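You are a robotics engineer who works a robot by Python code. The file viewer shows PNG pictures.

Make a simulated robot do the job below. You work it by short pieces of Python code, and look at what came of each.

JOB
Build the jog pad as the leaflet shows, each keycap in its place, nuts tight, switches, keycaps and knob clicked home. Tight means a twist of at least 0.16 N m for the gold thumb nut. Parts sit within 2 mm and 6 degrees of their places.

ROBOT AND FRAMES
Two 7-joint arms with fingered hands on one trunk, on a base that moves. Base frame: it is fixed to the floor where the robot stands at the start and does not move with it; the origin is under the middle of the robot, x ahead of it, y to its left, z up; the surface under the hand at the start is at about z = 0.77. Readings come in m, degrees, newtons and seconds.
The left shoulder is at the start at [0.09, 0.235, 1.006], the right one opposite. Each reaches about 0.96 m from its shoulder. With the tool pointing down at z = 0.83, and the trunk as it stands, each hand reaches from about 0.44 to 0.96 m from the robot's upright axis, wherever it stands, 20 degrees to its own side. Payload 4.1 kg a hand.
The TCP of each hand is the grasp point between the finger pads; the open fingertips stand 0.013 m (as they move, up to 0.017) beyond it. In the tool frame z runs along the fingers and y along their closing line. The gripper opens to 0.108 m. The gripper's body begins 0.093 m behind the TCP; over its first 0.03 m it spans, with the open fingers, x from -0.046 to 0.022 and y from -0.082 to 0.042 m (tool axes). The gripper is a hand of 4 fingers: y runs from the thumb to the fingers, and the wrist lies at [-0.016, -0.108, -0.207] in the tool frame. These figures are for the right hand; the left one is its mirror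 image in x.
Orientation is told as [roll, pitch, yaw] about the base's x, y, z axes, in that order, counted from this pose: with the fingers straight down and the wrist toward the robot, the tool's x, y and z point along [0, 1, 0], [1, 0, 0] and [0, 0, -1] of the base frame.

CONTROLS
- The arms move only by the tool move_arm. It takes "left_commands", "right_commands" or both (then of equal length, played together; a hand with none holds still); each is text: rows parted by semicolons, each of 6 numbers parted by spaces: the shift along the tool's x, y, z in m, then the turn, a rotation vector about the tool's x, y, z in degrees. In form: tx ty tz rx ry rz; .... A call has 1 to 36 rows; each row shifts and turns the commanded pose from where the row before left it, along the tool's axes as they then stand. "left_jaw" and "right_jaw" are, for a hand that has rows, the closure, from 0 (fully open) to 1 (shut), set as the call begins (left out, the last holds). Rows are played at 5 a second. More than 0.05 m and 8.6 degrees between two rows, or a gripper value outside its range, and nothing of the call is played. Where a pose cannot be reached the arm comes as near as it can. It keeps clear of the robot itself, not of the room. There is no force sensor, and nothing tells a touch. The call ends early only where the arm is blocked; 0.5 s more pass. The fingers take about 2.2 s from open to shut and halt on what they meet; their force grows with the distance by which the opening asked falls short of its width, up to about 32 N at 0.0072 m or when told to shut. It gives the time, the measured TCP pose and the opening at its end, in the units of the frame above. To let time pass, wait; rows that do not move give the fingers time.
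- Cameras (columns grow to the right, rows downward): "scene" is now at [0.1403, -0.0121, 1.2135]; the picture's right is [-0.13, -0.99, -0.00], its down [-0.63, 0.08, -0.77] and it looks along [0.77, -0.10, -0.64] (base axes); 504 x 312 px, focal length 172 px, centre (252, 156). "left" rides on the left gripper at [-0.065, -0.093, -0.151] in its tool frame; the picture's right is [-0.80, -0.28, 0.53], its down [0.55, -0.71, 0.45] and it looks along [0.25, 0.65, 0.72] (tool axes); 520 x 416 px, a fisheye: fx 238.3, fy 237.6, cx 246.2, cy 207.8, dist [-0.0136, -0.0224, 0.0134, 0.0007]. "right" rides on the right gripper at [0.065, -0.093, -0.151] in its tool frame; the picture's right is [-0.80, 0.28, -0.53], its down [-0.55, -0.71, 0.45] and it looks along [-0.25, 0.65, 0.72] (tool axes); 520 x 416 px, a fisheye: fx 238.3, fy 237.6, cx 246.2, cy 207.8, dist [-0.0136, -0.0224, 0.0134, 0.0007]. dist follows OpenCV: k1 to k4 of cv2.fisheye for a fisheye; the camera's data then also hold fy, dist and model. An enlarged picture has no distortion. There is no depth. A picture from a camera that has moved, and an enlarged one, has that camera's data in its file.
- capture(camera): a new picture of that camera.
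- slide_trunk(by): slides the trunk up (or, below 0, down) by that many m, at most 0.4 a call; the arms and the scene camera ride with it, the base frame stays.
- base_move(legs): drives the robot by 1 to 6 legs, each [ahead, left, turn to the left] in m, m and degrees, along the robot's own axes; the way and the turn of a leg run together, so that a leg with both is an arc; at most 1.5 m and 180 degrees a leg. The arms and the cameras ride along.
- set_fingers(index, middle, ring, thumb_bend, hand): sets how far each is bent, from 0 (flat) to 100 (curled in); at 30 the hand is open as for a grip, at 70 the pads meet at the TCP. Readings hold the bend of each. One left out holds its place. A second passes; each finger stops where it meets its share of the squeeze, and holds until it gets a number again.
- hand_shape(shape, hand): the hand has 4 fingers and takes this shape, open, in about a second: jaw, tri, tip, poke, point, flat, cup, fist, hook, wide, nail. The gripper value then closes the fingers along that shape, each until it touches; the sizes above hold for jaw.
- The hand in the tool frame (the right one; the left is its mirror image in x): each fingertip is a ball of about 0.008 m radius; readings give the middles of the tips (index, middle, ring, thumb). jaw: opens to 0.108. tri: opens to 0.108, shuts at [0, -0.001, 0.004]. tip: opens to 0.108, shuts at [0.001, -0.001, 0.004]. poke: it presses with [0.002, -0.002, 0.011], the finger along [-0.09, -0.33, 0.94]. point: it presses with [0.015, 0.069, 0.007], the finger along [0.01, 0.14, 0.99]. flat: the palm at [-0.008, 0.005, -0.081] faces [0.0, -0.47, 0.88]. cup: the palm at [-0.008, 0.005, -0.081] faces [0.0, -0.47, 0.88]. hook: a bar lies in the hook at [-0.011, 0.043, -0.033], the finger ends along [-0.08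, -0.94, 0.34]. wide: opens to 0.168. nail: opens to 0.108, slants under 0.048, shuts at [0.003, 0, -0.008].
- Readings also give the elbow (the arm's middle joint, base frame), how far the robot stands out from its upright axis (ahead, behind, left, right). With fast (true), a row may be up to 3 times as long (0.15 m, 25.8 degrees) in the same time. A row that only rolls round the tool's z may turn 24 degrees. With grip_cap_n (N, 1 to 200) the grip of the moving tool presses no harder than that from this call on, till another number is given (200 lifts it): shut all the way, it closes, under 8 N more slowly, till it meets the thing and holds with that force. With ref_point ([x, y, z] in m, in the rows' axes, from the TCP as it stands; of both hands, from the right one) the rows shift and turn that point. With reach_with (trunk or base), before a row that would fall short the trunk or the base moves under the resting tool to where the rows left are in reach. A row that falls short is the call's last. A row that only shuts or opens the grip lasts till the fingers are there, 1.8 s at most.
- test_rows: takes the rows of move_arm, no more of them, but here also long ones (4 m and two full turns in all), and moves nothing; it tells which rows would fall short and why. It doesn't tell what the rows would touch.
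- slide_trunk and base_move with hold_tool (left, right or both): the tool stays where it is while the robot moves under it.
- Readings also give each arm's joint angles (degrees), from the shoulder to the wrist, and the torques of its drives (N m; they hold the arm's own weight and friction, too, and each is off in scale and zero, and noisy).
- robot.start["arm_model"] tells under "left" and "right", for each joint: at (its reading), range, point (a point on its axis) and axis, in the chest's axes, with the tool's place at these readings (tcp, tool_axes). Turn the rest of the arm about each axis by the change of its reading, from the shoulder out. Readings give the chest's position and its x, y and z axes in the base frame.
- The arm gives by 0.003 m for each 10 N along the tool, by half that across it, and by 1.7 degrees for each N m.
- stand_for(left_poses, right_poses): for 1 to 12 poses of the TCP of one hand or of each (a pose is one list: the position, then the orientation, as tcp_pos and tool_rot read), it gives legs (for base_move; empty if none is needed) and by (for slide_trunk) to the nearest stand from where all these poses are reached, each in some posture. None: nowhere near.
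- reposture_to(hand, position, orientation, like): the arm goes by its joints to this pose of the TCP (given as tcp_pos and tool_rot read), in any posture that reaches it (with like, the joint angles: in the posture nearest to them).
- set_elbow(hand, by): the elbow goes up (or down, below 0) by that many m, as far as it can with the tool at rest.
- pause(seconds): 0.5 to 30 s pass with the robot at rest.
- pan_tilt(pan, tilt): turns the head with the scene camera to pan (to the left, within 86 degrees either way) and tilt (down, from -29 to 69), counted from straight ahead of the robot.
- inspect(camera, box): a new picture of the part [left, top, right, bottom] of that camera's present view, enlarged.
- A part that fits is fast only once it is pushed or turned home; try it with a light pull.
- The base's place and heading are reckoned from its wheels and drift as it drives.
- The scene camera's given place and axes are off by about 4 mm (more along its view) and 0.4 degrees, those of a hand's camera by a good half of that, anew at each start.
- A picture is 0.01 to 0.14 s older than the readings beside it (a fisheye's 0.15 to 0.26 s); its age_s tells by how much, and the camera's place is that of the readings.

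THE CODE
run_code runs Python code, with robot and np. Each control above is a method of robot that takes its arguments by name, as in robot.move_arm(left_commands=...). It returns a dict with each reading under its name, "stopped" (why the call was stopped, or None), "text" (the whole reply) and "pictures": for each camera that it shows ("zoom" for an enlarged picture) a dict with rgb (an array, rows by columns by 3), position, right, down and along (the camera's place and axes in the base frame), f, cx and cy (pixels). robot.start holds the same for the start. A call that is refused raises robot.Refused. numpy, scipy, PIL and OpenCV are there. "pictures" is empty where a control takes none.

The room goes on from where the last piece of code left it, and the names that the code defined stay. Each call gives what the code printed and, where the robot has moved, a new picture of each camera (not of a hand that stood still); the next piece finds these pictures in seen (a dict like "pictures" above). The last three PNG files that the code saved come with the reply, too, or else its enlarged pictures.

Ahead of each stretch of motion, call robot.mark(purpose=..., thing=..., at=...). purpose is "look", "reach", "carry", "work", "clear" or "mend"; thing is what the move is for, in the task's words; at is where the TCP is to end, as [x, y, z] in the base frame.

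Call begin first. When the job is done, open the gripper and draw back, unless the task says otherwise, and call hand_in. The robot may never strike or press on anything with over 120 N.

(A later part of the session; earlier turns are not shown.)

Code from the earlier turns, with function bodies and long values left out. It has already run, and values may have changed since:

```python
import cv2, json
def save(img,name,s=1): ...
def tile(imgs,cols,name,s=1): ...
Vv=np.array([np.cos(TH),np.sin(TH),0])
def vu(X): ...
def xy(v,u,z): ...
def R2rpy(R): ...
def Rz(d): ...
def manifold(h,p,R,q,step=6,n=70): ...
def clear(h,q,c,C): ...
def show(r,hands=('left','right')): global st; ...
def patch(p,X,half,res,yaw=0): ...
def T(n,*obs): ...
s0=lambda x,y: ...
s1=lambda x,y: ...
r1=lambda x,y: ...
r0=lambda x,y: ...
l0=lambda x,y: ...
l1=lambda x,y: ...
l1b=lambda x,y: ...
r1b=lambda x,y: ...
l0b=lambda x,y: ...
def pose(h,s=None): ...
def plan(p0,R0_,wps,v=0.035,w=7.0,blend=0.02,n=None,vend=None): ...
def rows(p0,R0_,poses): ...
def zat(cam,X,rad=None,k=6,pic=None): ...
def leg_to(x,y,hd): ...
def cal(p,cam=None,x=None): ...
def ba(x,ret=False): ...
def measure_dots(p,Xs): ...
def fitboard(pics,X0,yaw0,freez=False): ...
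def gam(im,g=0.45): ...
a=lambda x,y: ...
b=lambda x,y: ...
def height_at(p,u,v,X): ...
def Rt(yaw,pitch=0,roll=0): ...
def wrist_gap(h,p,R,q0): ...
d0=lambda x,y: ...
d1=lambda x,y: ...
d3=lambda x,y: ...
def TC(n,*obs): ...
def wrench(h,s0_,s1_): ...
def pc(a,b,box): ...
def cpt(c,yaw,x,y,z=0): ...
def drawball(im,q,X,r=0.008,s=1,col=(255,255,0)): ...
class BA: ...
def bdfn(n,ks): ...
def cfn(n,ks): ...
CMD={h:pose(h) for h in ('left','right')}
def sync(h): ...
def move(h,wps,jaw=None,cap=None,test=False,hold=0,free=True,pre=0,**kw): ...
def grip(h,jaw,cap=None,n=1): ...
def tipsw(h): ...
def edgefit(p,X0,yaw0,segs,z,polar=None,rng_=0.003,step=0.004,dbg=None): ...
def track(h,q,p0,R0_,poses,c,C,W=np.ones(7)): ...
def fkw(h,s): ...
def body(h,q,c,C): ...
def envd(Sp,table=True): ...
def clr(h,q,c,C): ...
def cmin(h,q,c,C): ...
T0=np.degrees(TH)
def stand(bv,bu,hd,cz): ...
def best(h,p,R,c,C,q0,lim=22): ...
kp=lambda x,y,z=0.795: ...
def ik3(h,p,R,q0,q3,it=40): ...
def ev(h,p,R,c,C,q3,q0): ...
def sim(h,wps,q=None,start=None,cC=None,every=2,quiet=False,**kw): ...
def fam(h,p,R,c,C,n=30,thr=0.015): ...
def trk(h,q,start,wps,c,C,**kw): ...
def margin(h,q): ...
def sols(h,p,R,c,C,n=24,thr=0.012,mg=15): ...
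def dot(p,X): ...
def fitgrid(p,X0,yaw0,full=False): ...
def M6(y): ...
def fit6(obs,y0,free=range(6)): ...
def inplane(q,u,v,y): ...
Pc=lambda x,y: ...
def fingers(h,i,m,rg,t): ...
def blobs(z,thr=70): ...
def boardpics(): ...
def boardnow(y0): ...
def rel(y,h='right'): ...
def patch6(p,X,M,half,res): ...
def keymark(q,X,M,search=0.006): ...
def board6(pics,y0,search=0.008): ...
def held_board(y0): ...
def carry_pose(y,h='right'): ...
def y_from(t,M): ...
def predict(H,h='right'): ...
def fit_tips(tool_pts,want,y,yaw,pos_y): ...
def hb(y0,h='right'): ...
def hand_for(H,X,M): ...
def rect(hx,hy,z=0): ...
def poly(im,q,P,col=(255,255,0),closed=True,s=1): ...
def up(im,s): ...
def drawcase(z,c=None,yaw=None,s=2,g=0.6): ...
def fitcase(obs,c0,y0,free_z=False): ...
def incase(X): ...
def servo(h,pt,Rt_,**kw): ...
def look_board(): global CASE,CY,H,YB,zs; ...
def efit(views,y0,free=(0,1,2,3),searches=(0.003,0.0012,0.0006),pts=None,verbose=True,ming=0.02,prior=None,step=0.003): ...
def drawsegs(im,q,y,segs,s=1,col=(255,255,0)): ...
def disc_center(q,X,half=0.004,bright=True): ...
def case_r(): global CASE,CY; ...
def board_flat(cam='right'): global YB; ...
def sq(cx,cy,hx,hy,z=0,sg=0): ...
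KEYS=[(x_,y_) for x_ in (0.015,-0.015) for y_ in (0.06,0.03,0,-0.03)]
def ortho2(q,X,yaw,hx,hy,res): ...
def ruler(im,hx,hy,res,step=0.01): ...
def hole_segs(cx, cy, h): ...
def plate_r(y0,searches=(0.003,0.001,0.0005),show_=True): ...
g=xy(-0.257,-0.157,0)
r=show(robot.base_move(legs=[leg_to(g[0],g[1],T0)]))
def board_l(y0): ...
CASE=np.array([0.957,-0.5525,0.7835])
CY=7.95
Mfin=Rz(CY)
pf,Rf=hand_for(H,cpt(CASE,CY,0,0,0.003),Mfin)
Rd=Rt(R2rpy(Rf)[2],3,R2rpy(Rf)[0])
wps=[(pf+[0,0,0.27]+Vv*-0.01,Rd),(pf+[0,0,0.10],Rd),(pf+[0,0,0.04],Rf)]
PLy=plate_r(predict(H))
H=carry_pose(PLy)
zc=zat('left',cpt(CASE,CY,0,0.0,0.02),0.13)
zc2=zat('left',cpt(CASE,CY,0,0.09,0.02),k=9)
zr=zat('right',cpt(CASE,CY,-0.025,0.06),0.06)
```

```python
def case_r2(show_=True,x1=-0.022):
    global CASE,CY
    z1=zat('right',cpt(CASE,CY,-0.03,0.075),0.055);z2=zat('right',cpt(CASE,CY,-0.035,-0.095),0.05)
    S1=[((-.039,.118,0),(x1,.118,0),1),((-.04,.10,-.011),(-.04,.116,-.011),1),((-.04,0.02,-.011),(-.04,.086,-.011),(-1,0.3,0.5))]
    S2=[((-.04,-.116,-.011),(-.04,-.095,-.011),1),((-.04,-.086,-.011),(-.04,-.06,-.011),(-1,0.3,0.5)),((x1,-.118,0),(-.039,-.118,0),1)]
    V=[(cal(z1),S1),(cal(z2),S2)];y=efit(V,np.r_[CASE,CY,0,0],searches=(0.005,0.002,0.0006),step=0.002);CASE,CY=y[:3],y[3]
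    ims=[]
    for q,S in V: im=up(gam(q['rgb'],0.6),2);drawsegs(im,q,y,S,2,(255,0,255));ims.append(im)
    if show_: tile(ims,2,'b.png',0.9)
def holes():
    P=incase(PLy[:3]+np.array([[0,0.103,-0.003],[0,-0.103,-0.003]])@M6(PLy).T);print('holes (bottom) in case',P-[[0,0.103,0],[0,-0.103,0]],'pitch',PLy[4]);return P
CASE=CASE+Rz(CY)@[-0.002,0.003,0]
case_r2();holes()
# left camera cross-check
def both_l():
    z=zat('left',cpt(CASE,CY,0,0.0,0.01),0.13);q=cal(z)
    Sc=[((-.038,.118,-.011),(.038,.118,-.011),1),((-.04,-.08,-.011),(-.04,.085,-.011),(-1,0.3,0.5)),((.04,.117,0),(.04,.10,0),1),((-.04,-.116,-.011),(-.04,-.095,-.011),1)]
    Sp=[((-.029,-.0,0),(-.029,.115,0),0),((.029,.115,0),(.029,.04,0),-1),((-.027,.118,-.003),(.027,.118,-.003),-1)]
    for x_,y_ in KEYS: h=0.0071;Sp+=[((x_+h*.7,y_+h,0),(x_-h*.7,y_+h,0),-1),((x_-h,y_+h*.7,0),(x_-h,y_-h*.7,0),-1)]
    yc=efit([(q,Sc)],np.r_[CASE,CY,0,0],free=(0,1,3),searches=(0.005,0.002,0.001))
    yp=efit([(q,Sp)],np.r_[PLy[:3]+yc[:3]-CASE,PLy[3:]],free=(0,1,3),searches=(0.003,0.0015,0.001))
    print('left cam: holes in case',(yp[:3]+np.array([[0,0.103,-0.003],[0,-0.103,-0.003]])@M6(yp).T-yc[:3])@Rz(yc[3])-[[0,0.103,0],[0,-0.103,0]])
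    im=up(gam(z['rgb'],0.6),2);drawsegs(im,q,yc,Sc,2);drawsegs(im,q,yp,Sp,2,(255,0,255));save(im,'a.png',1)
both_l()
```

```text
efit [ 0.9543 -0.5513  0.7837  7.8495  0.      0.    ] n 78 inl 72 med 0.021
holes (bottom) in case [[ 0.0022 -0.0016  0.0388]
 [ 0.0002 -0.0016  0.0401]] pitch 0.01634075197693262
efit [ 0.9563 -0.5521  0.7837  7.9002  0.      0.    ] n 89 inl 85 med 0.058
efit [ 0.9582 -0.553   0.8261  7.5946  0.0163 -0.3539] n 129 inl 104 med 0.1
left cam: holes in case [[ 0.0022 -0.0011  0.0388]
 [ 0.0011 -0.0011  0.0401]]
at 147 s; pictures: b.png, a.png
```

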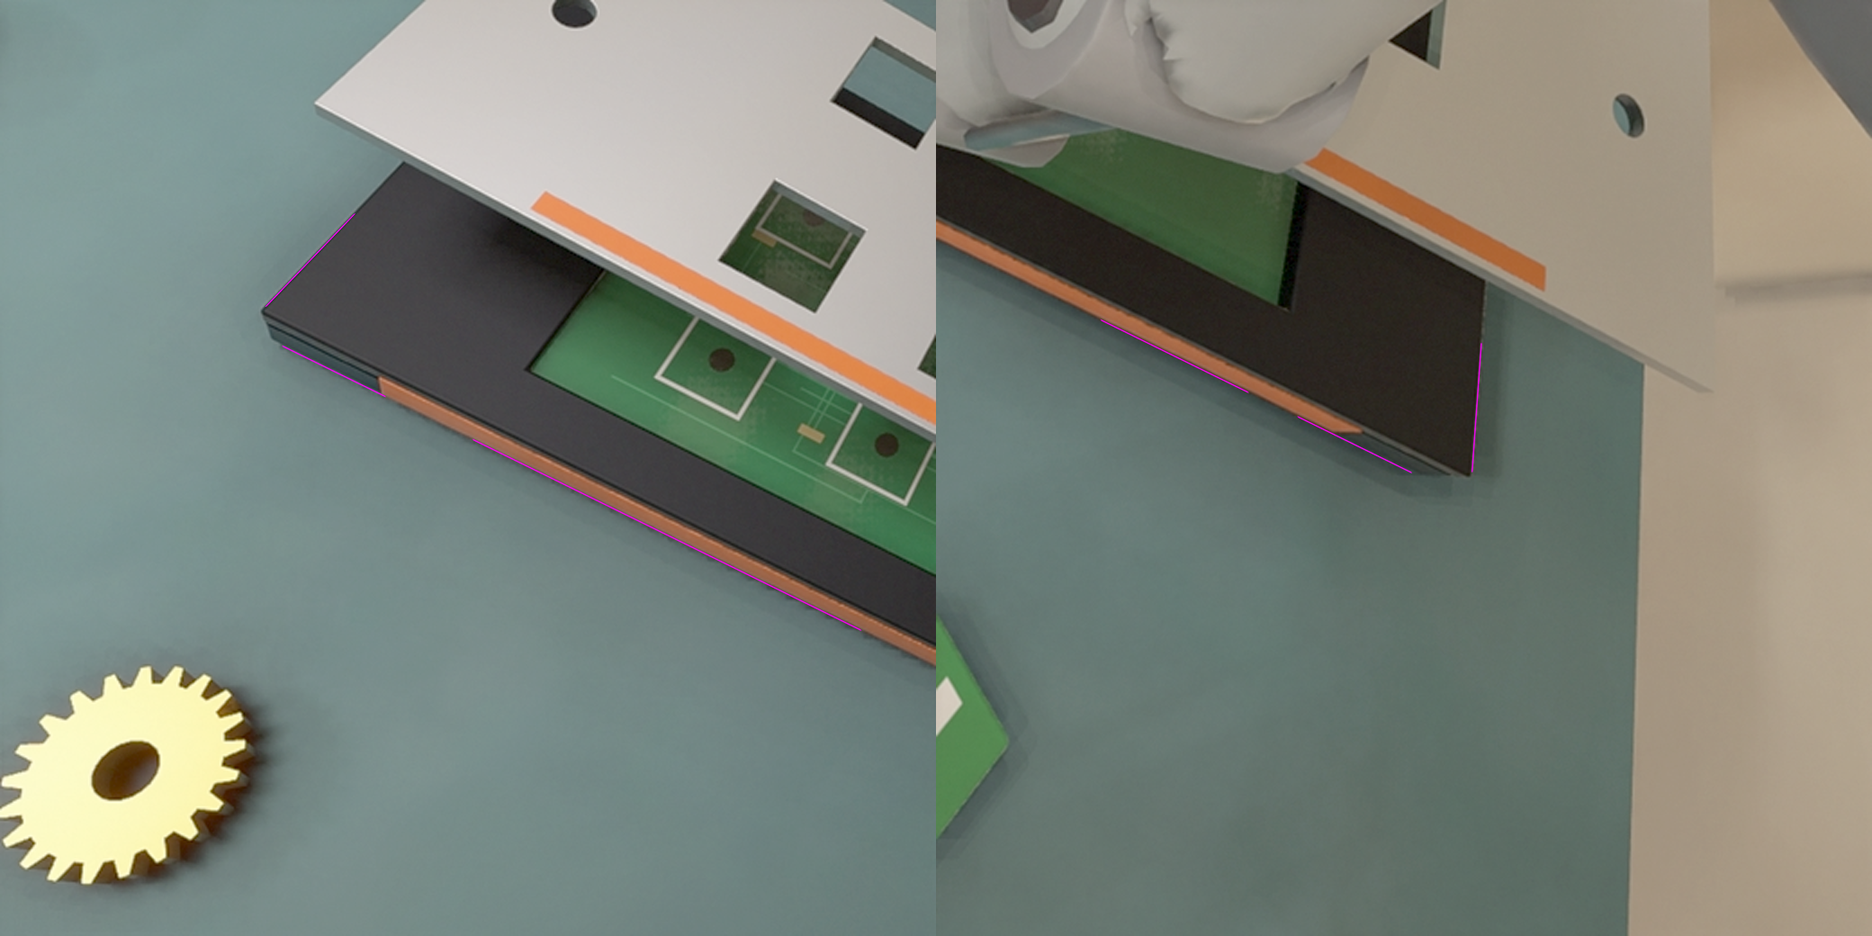

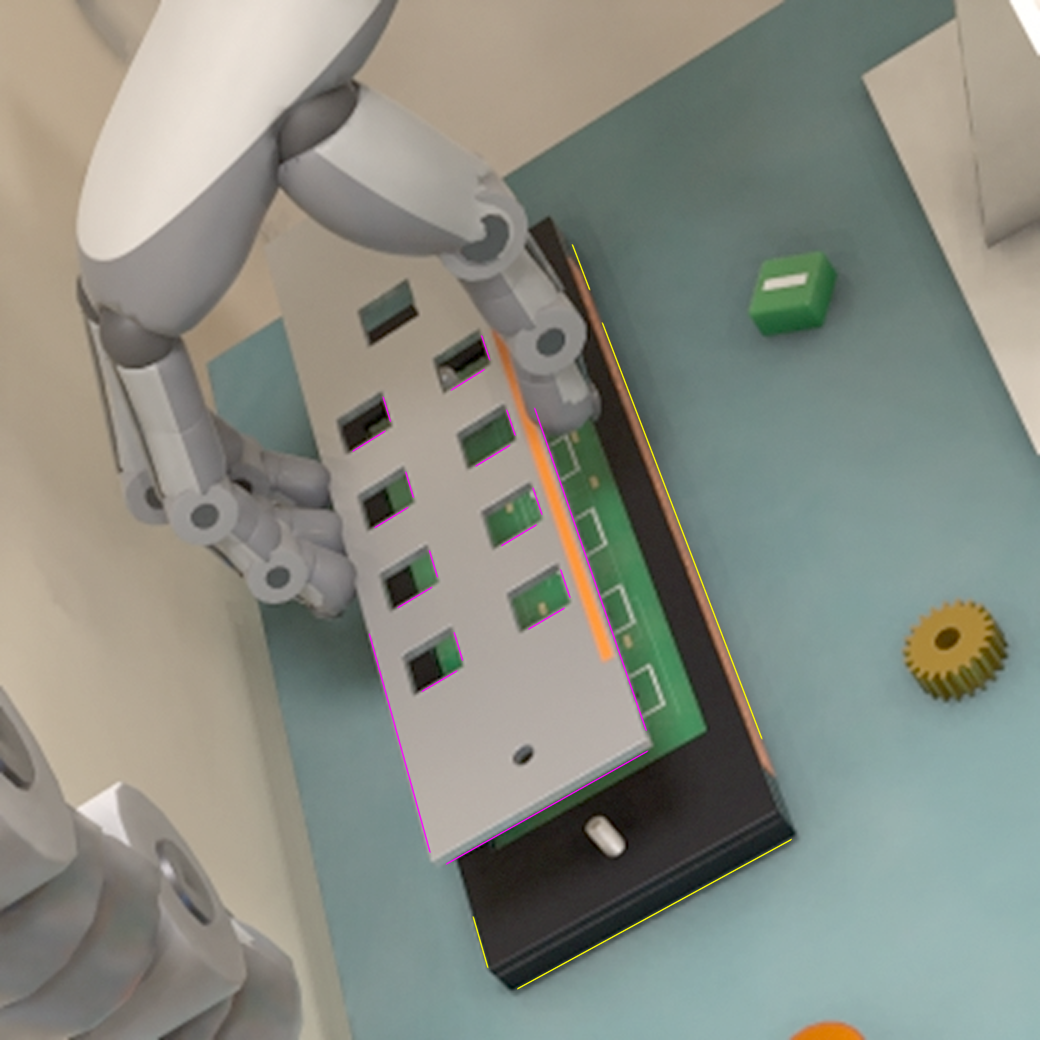

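```python
def plate_r2(y0):
    M=M6(y0);z1=zat('right',y0[:3]+M@[0,0.075,0],0.05);z2=zat('right',y0[:3]+M@[0,0.02,0],0.05);z3=zat('right',y0[:3]+M@[-0.015,-0.095,0],0.04)
    S=[]
    for x_,y_ in KEYS[:3]+KEYS[4:7]:
        h=0.0071;S+=[((x_-h,y_+h*.7,0),(x_-h,y_-h*.7,0),-1),((x_-h*.7,y_-h,0),(x_+h*.7,y_-h,0),-1),((x_+h*.7,y_+h,0),(x_-h*.7,y_+h,0),-1),((x_+h,y_-h*.7,0),(x_+h,y_+h*.7,0),-1)]
    OR=np.array([0.1,-0.5,-1.])
    S+=[((.029,.115,0),(.029,.03,0),-1),((-.027,.118,0),(.027,.118,0),-1),((-.025,.02,0),(-.025,.088,0),OR),((-.0278,.088,0),(-.0278,.02,0),OR)]
    S3=[((-.025,-.088,0),(-.025,-.06,0),OR),((-.0278,-.06,0),(-.0278,-.088,0),OR),((-.0252,-.09,0),(-.0276,-.09,0),-OR),((0.0,-.118,0),(-.028,-.118,0),-1)]
    V=[(cal(z1),S),(cal(z2),S),(cal(z3),S3*3)];y=efit(V,y0,free=range(6),searches=(0.002,0.001,0.0005))
    ims=[]
    for q,S_ in V[::2]: im=up(q['rgb'],2);drawsegs(im,q,y,S_,2,(255,0,255));ims.append(im)
    tile(ims,2,'a.png',0.9);return y
PLy=plate_r2(PLy);P=holes()
def servo_obj(h,y,Xt,Mt,**kw):
    """move the held thing from its measured pose y to Xt,Mt"""
    pc_,Rc_=CMD[h];dR=Mt@M6(y).T;return [(Xt+dR@(pc_-y[:3]),dR@Rc_)]
H=carry_pose(PLy)
w_=servo_obj('right',PLy,cpt(CASE,CY,-0.0002,-0.0001,0.017),Rz(CY))
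move('right',w_,v=0.007,free=False)
PLy=plate_r2(predict(H));H=carry_pose(PLy);case_r2(x1=-0.028);holes()
```

```text
efit [ 0.9556 -0.5527  0.8263  7.2638  0.0953 -0.4544] n 308 inl 298 med 0.04
holes (bottom) in case [[ 0.0022 -0.0016  0.0387]
 [ 0.0001 -0.0016  0.0404]] pitch 0.09526197152733991
t 148.1 stopped None base [0.2463, -0.1843, 6.1] chest [0.2546, -0.181, 1.3872]
right [0.9558, -0.5466, 0.8036] vu [ 0.4101 -0.5915  0.8036] [7.4, 0.2, 9.6] w 0.0571 q [64.9, 8.6, 123.3, 50.9, -34.2, -54.9, -83.2]
  rows 6 err mm [ 0.2 -0.9 -0.6] deg [ 0.26  0.2  -0.06] [49.0, 50.0, 51.0, 52.0]
efit [ 0.955  -0.5518  0.8008  8.1247  0.3217  0.3024] n 331 inl 320 med 0.045
efit [ 0.9541 -0.5511  0.7828  7.8108  0.      0.    ] n 72 inl 65 med 0.018
holes (bottom) in case [[ 0.0002 -0.0008  0.0156]
 [ 0.0013 -0.0008  0.0145]] pitch 0.32173668165567765
at 148 s; pictures: scene, right, a.png, b.png
```

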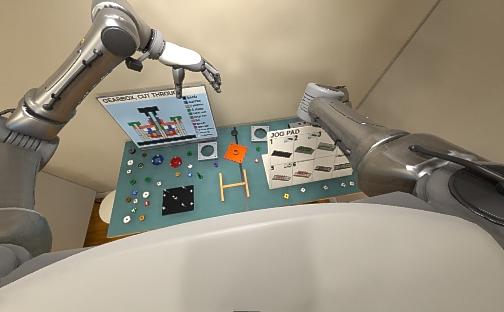

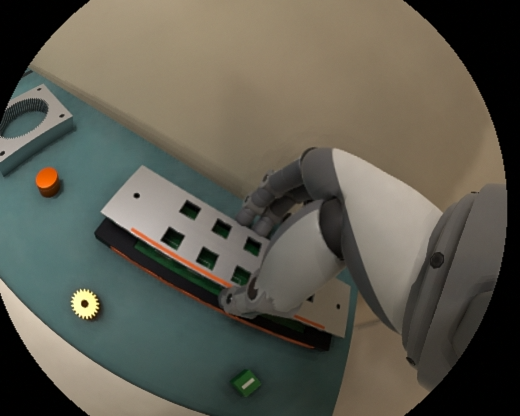

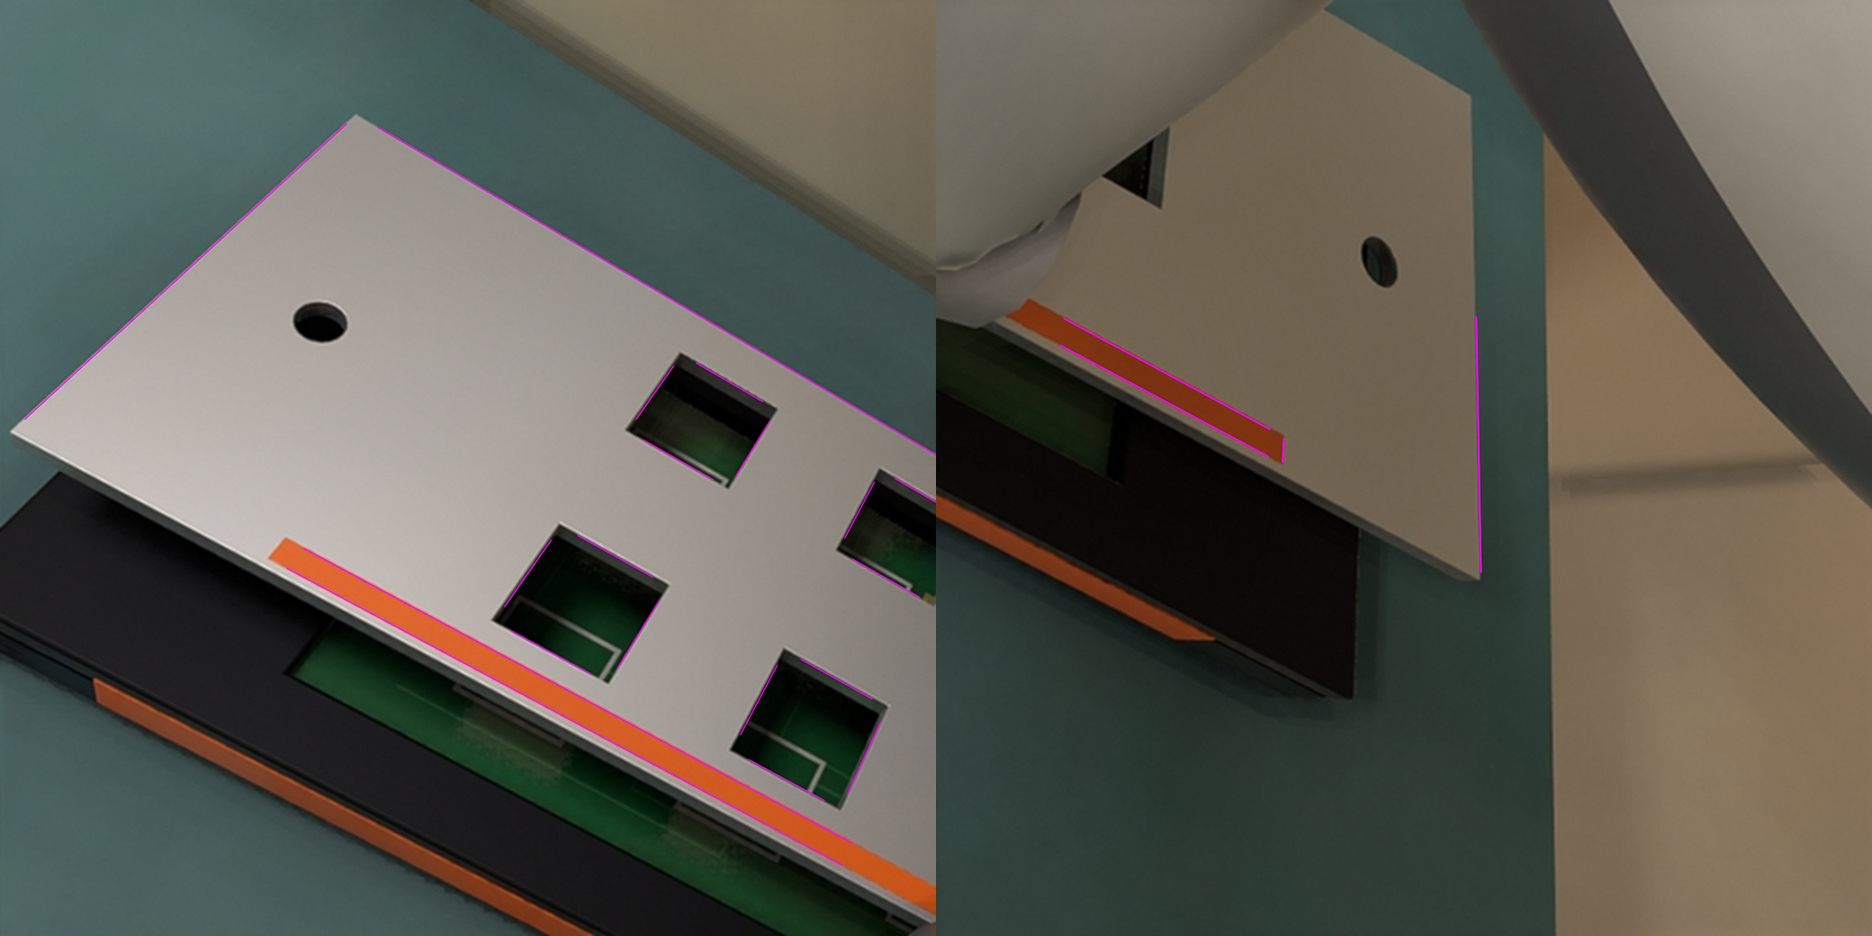

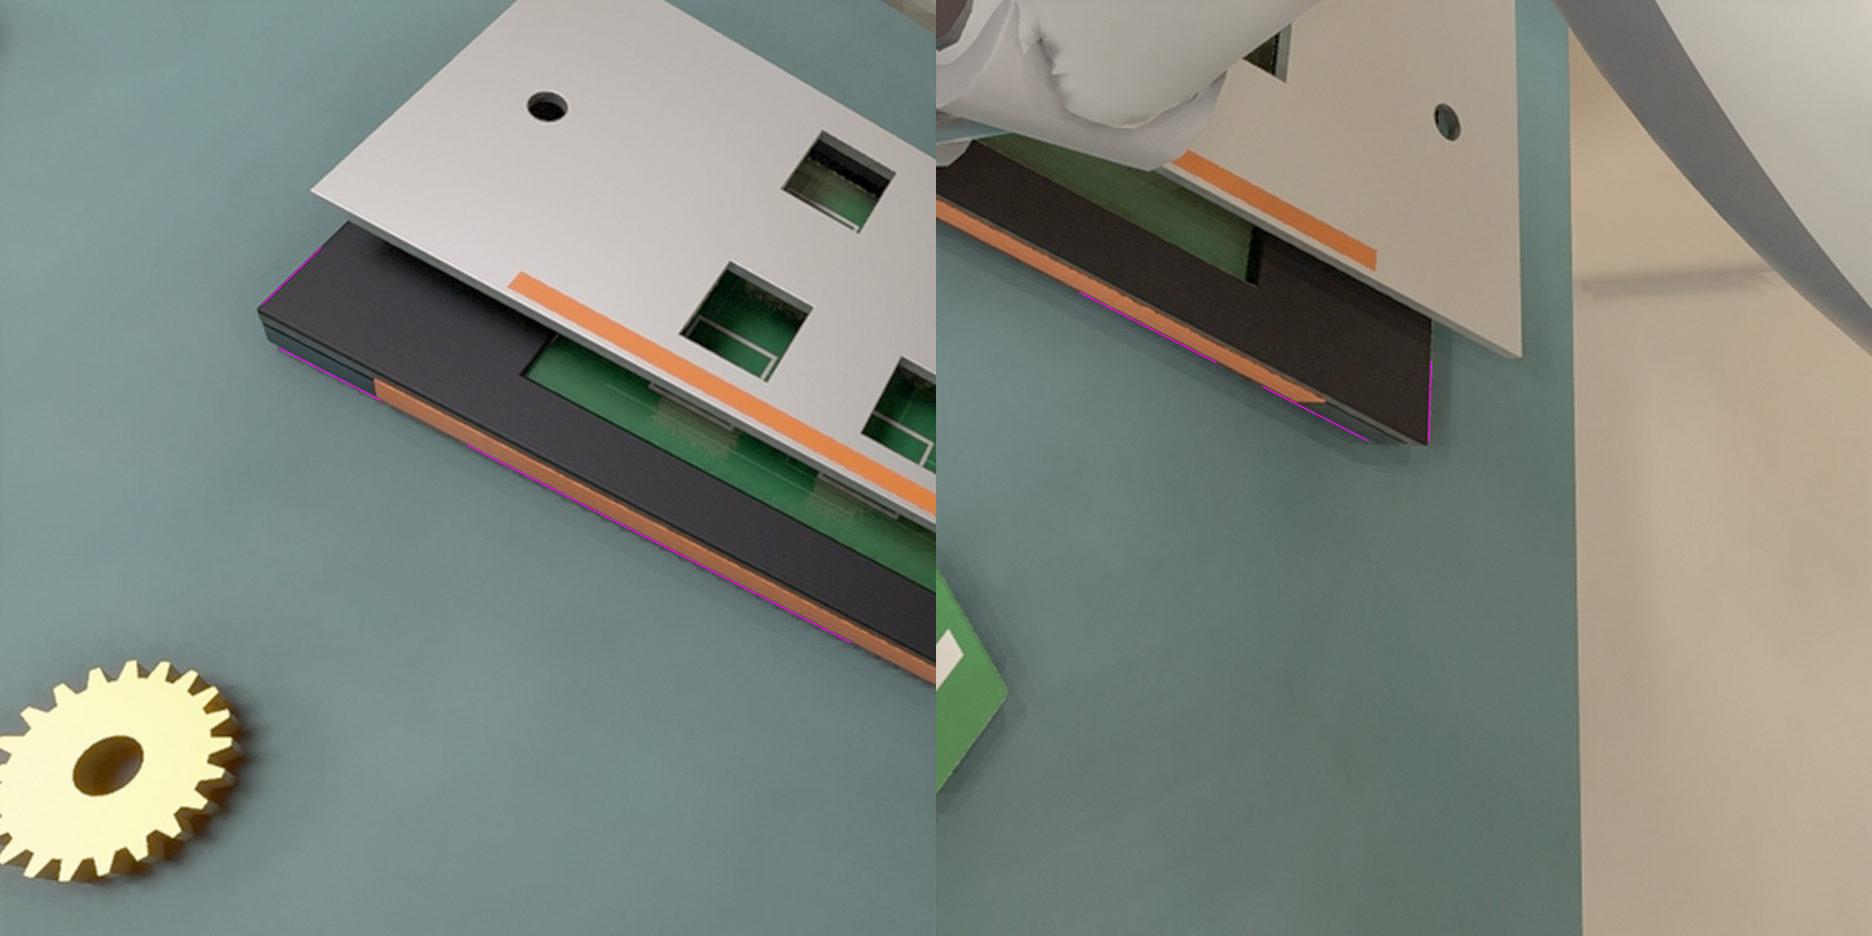

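```python
def plate_step(z,v=0.002,dx=-0.0002):
    global PLy,H
    w_=servo_obj('right',PLy,cpt(CASE,CY,dx,0,z+0.003),Rz(CY))
    r=move('right',w_,v=v,free=False)
    PLy=plate_r2(predict(H));H=carry_pose(PLy);case_r2(False,x1=-0.03);holes();print(rel(PLy),r['right_joint torques'])
    z1=zat('right',cpt(CASE,CY,0,0.103,0.012),k=9);z2=zat('right',cpt(CASE,CY,0,-0.103,0.012),k=9);z3=zat('left',cpt(CASE,CY,0,0,0.012),0.13)
    tile([gam(z_['rgb'],0.7) for z_ in (z1,z2,z3)],3,'a.png',1.2)
plate_step(0.0103)
```

```text
t 149.4 stopped None base [0.2463, -0.1843, 6.1] chest [0.2545, -0.1808, 1.3872]
right [0.9552, -0.5464, 0.7988] vu [ 0.4096 -0.5912  0.7988] [7.1, -0.2, 9.6] w 0.0571 q [64.4, 8.5, 123.4, 50.6, -33.2, -54.5, -83.9]
  rows 5 err mm [ 0.7 -1.4 -0.6] deg [0.29 0.11 0.25] [49.0, 50.0, 51.0, 52.0]
efit [ 0.9558 -0.5516  0.7962  7.9711 -0.266  -0.332 ] n 332 inl 316 med 0.042
efit [ 0.956  -0.5521  0.7835  7.7746  0.      0.    ] n 70 inl 63 med 0.012
holes (bottom) in case [[-0.0005  0.0005  0.0091]
 [ 0.0002  0.0005  0.0103]] pitch -0.26601224072222035
(array([-0.0055, -0.0003,  0.002 ]), array([-0.1622, -7.4381,  1.6233])) [23.57, 8.46, -7.38, 0.11, 0.21, -0.15, 0.06]
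at 149 s; pictures: scene, right, a.png
```

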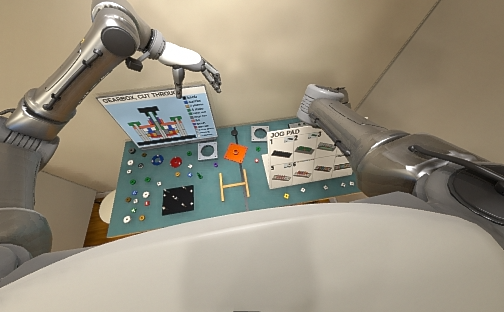

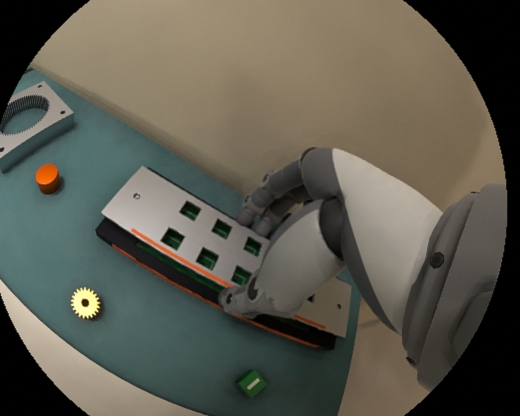

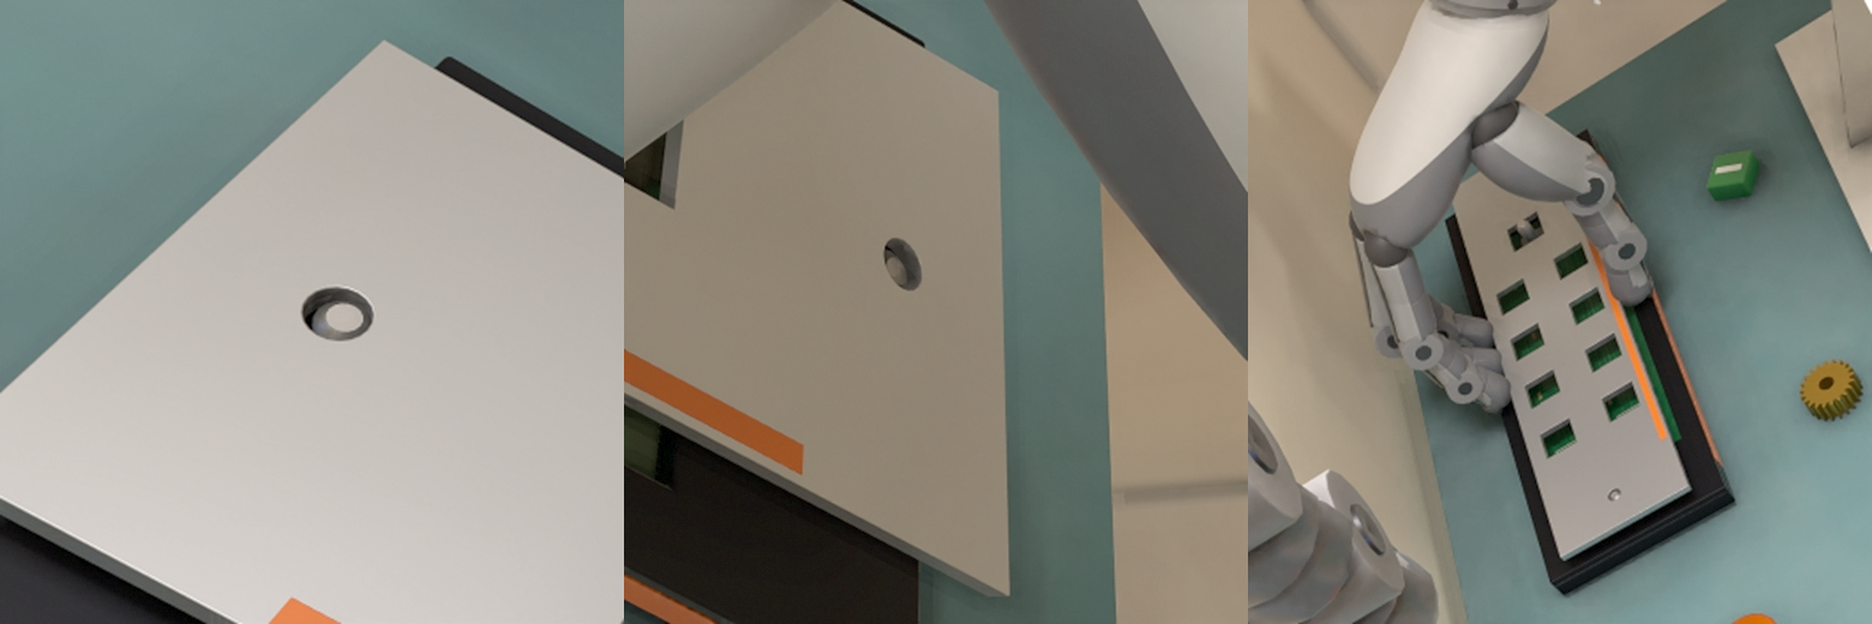

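```python
plate_step(0.0072)
```

```text
t 150.4 stopped None base [0.2463, -0.1843, 6.1] chest [0.2547, -0.1805, 1.3877]
right [0.9556, -0.5464, 0.7983] vu [ 0.41   -0.5913  0.7983] [7.1, -0.4, 9.2] w 0.0565 q [64.2, 8.5, 123.3, 50.4, -33.0, -54.1, -83.7]
  rows 2 err mm [ 1.  -0.9  1.3] deg [ 0.03 -0.39  0.05] [50.0, 50.0, 51.0, 50.0]
efit [ 0.9552 -0.5511  0.7951  7.9279  0.1197  0.069 ] n 334 inl 323 med 0.042
efit [ 0.9552 -0.5509  0.7833  7.8489  0.      0.    ] n 70 inl 61 med 0.016
holes (bottom) in case [[-0.0001 -0.0002  0.0089]
 [ 0.0002 -0.0002  0.0086]] pitch 0.11968391828614582
(array([-0.0049, -0.0012,  0.0026]), array([ 0.4394, -7.0338,  1.303 ])) [20.08, 8.04, -6.58, 0.29, -0.43, 0.0, 0.11]
at 150 s; pictures: scene, a.png
```

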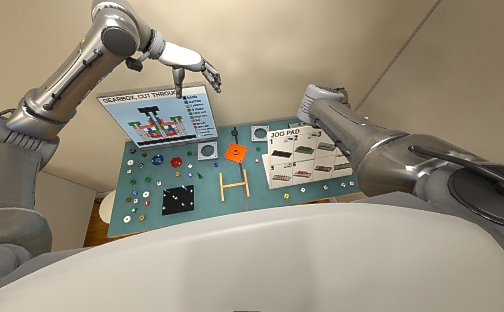

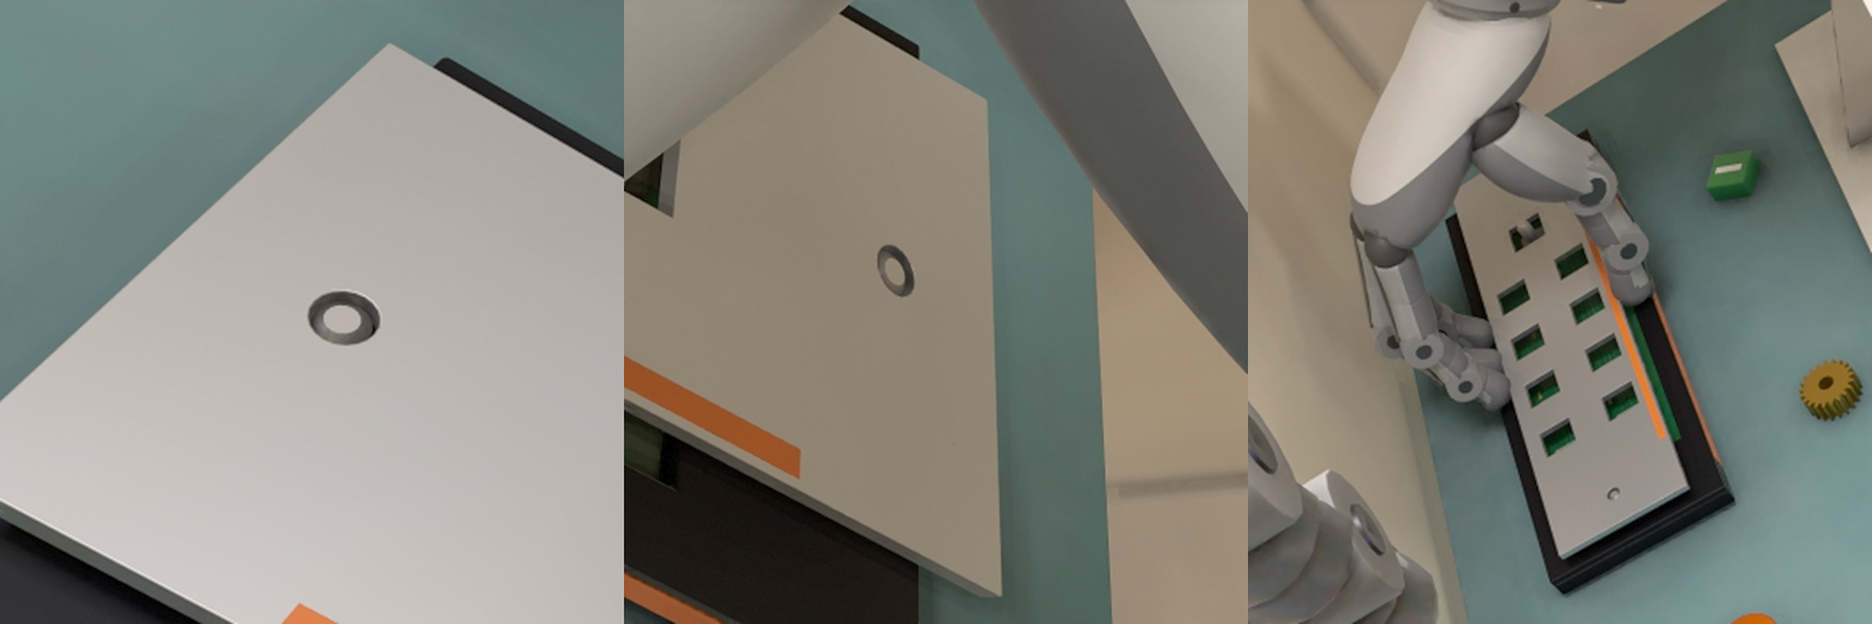

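```python
robot.mark(purpose='clear',thing='plate',at=[float(x) for x in pose('right')[0]])
move('right',[(CMD['right'][0]+[0,0,0.001],None)],free=False)
fingers('right',44,44,44,44)
PLy=plate_r2(np.r_[cpt(CASE,CY,0,0,0.003),CY,0,0]);case_r2(False,x1=-0.031);holes()
z1=zat('right',cpt(CASE,CY,0,0.103,0.005),k=7);z2=zat('right',cpt(CASE,CY,0,-0.103,0.005),k=7);z3=zat('left',cpt(CASE,CY,0,0,0.005),0.13)
tile([gam(z_['rgb'],0.7) for z_ in (z1,z2,z3)],3,'a.png',1.2)
```

```text
t 150.8 stopped None base [0.2463, -0.1843, 6.1] chest [0.2546, -0.1806, 1.3876]
right [0.9547, -0.546, 0.7986] vu [ 0.4091 -0.5908  0.7986] [7.2, -0.1, 9.2] w 0.0562 q [64.2, 8.6, 123.3, 50.2, -33.1, -54.1, -83.5]
  rows 1 err mm [ 0.1 -0.5  0.6] deg [ 0.08 -0.08  0.05] [49.0, 50.0, 50.0, 50.0]
t 152.2 stopped None base [0.2463, -0.1843, 6.1] chest [0.2545, -0.1808, 1.3876]
right [0.9556, -0.5464, 0.7966] vu [ 0.41   -0.5913  0.7966] [7.3, 0.1, 9.1] w 0.0716 q [64.1, 8.6, 123.2, 50.0, -33.4, -54.0, -83.1]
   [44.0, 44.0, 44.0, 42.0] [[0.0074, 0.0422, 0.0045], [-0.0088, 0.0424, 0.0048], [-0.0282, 0.0427, 0.0], [-0.0045, -0.0428, 0.0026]]
efit [ 0.9535 -0.553   0.7877  7.8198 -0.3802  0.0994] n 306 inl 291 med 0.055
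efit [ 0.9547 -0.5517  0.7843  8.7859  0.      0.    ] n 58 inl 30 med 0.231
holes (bottom) in case [[ 0.0004 -0.0011  0.0006]
 [-0.0031 -0.001   0.0002]] pitch -0.3802437814927491
at 152 s; pictures: scene, right, a.png
```

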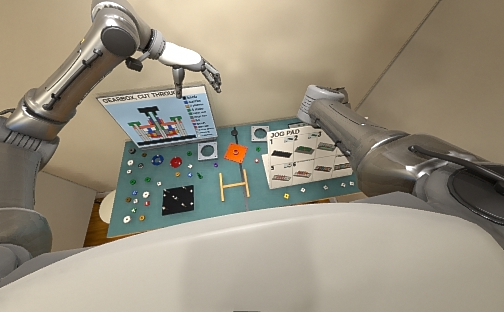

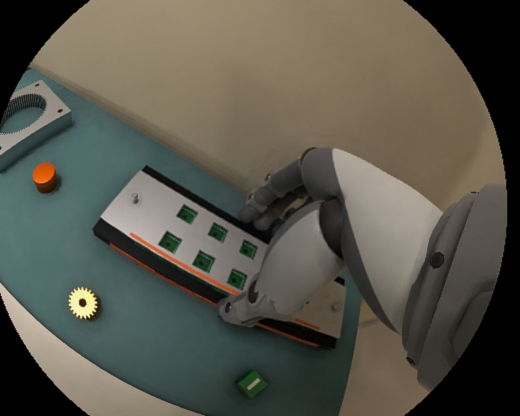

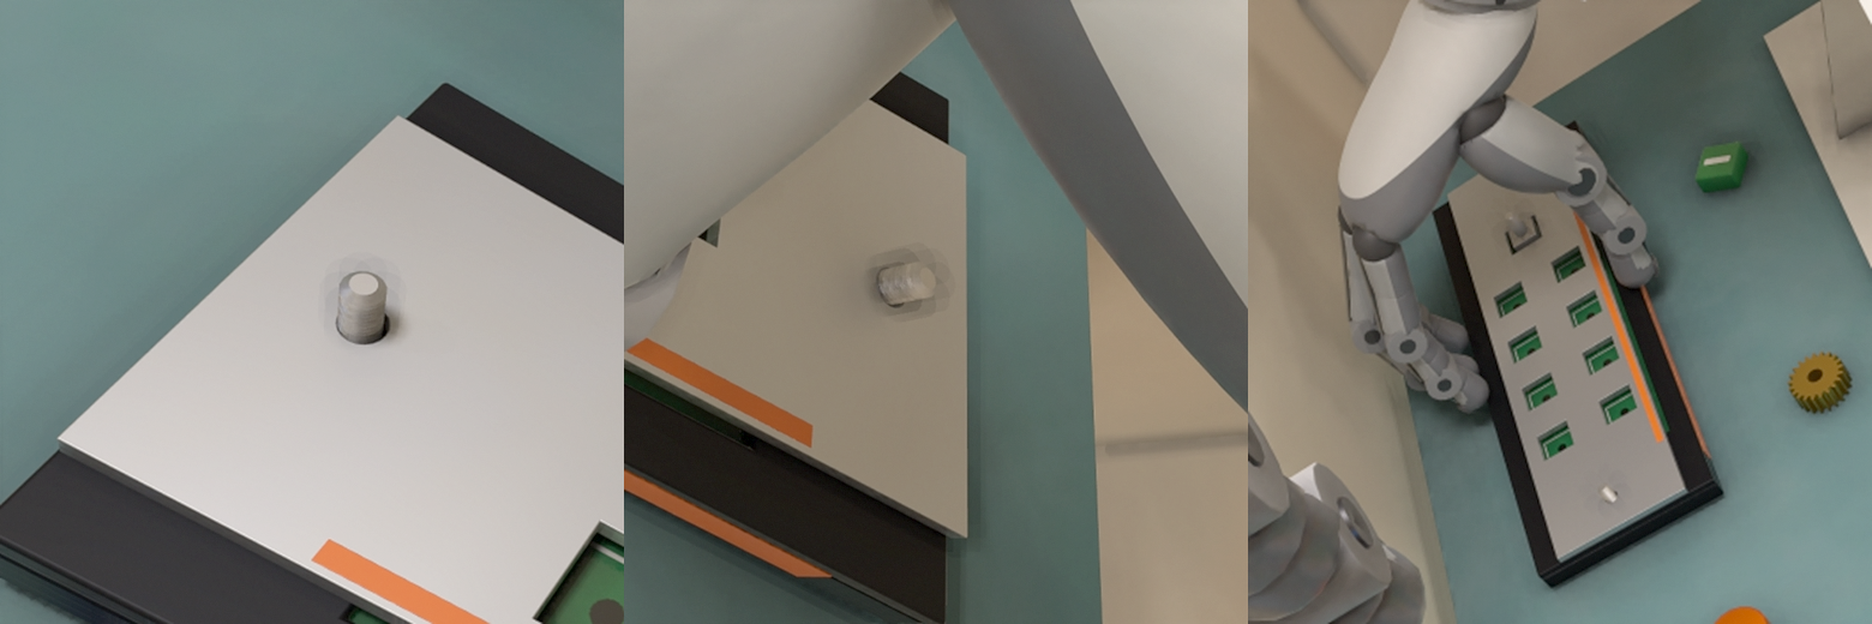

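```python
CASE=np.array([0.9548,-0.5517,0.7835]);CY=7.85
TZ=0.772
PARTS=dict(nutA=(0.715,0.170),nutB=(0.517,0.302),s1=(0.746,0.416),s2=(0.670,0.254),s3=(0.592,0.346),s4=(0.752,0.112),
 s5=xy(0.045,-0.45,0)[:2],s6=xy(0.045,-0.56,0)[:2],s7=xy(0.045,-0.65,0)[:2],s8=xy(0.045,-0.69,0)[:2],
 bluep=(0.706,0.109),bluem=(0.632,0.362),redm=(0.578,0.293),greenp=(0.550,0.347),redp=(0.763,-0.230),yring=xy(0.308,-0.338,0)[:2],ydot=(0.565,-0.353),knob=xy(0.373,-0.404,0)[:2],greenm=xy(0.320,-0.642,0)[:2])
ims=[];SV={}
ps_=robot.capture(camera='scene')['pictures']['scene'];pl_=robot.capture(camera='left')['pictures']['left']
for k,v in PARTS.items():
    X=np.r_[v[:2],TZ+0.009];cam='left' if k in('greenm','knob','yring','redp','s5','s6','s7','s8','ydot','s4','bluep') else 'scene'
    z=zat(cam,X,k=7,pic=pl_ if cam=='left' else ps_);q=cal(z);SV[k]=q
    im=ruler(ortho2(q,X,T0,0.03,0.03,0.0002),0.03,0.03,0.0002);cv2.putText(im,k,(100,290),0,0.7,(255,255,255),2);ims.append(im)
tile(ims,5,'a.png',1.1)
```

```text
at 152 s; pictures: a.png
```

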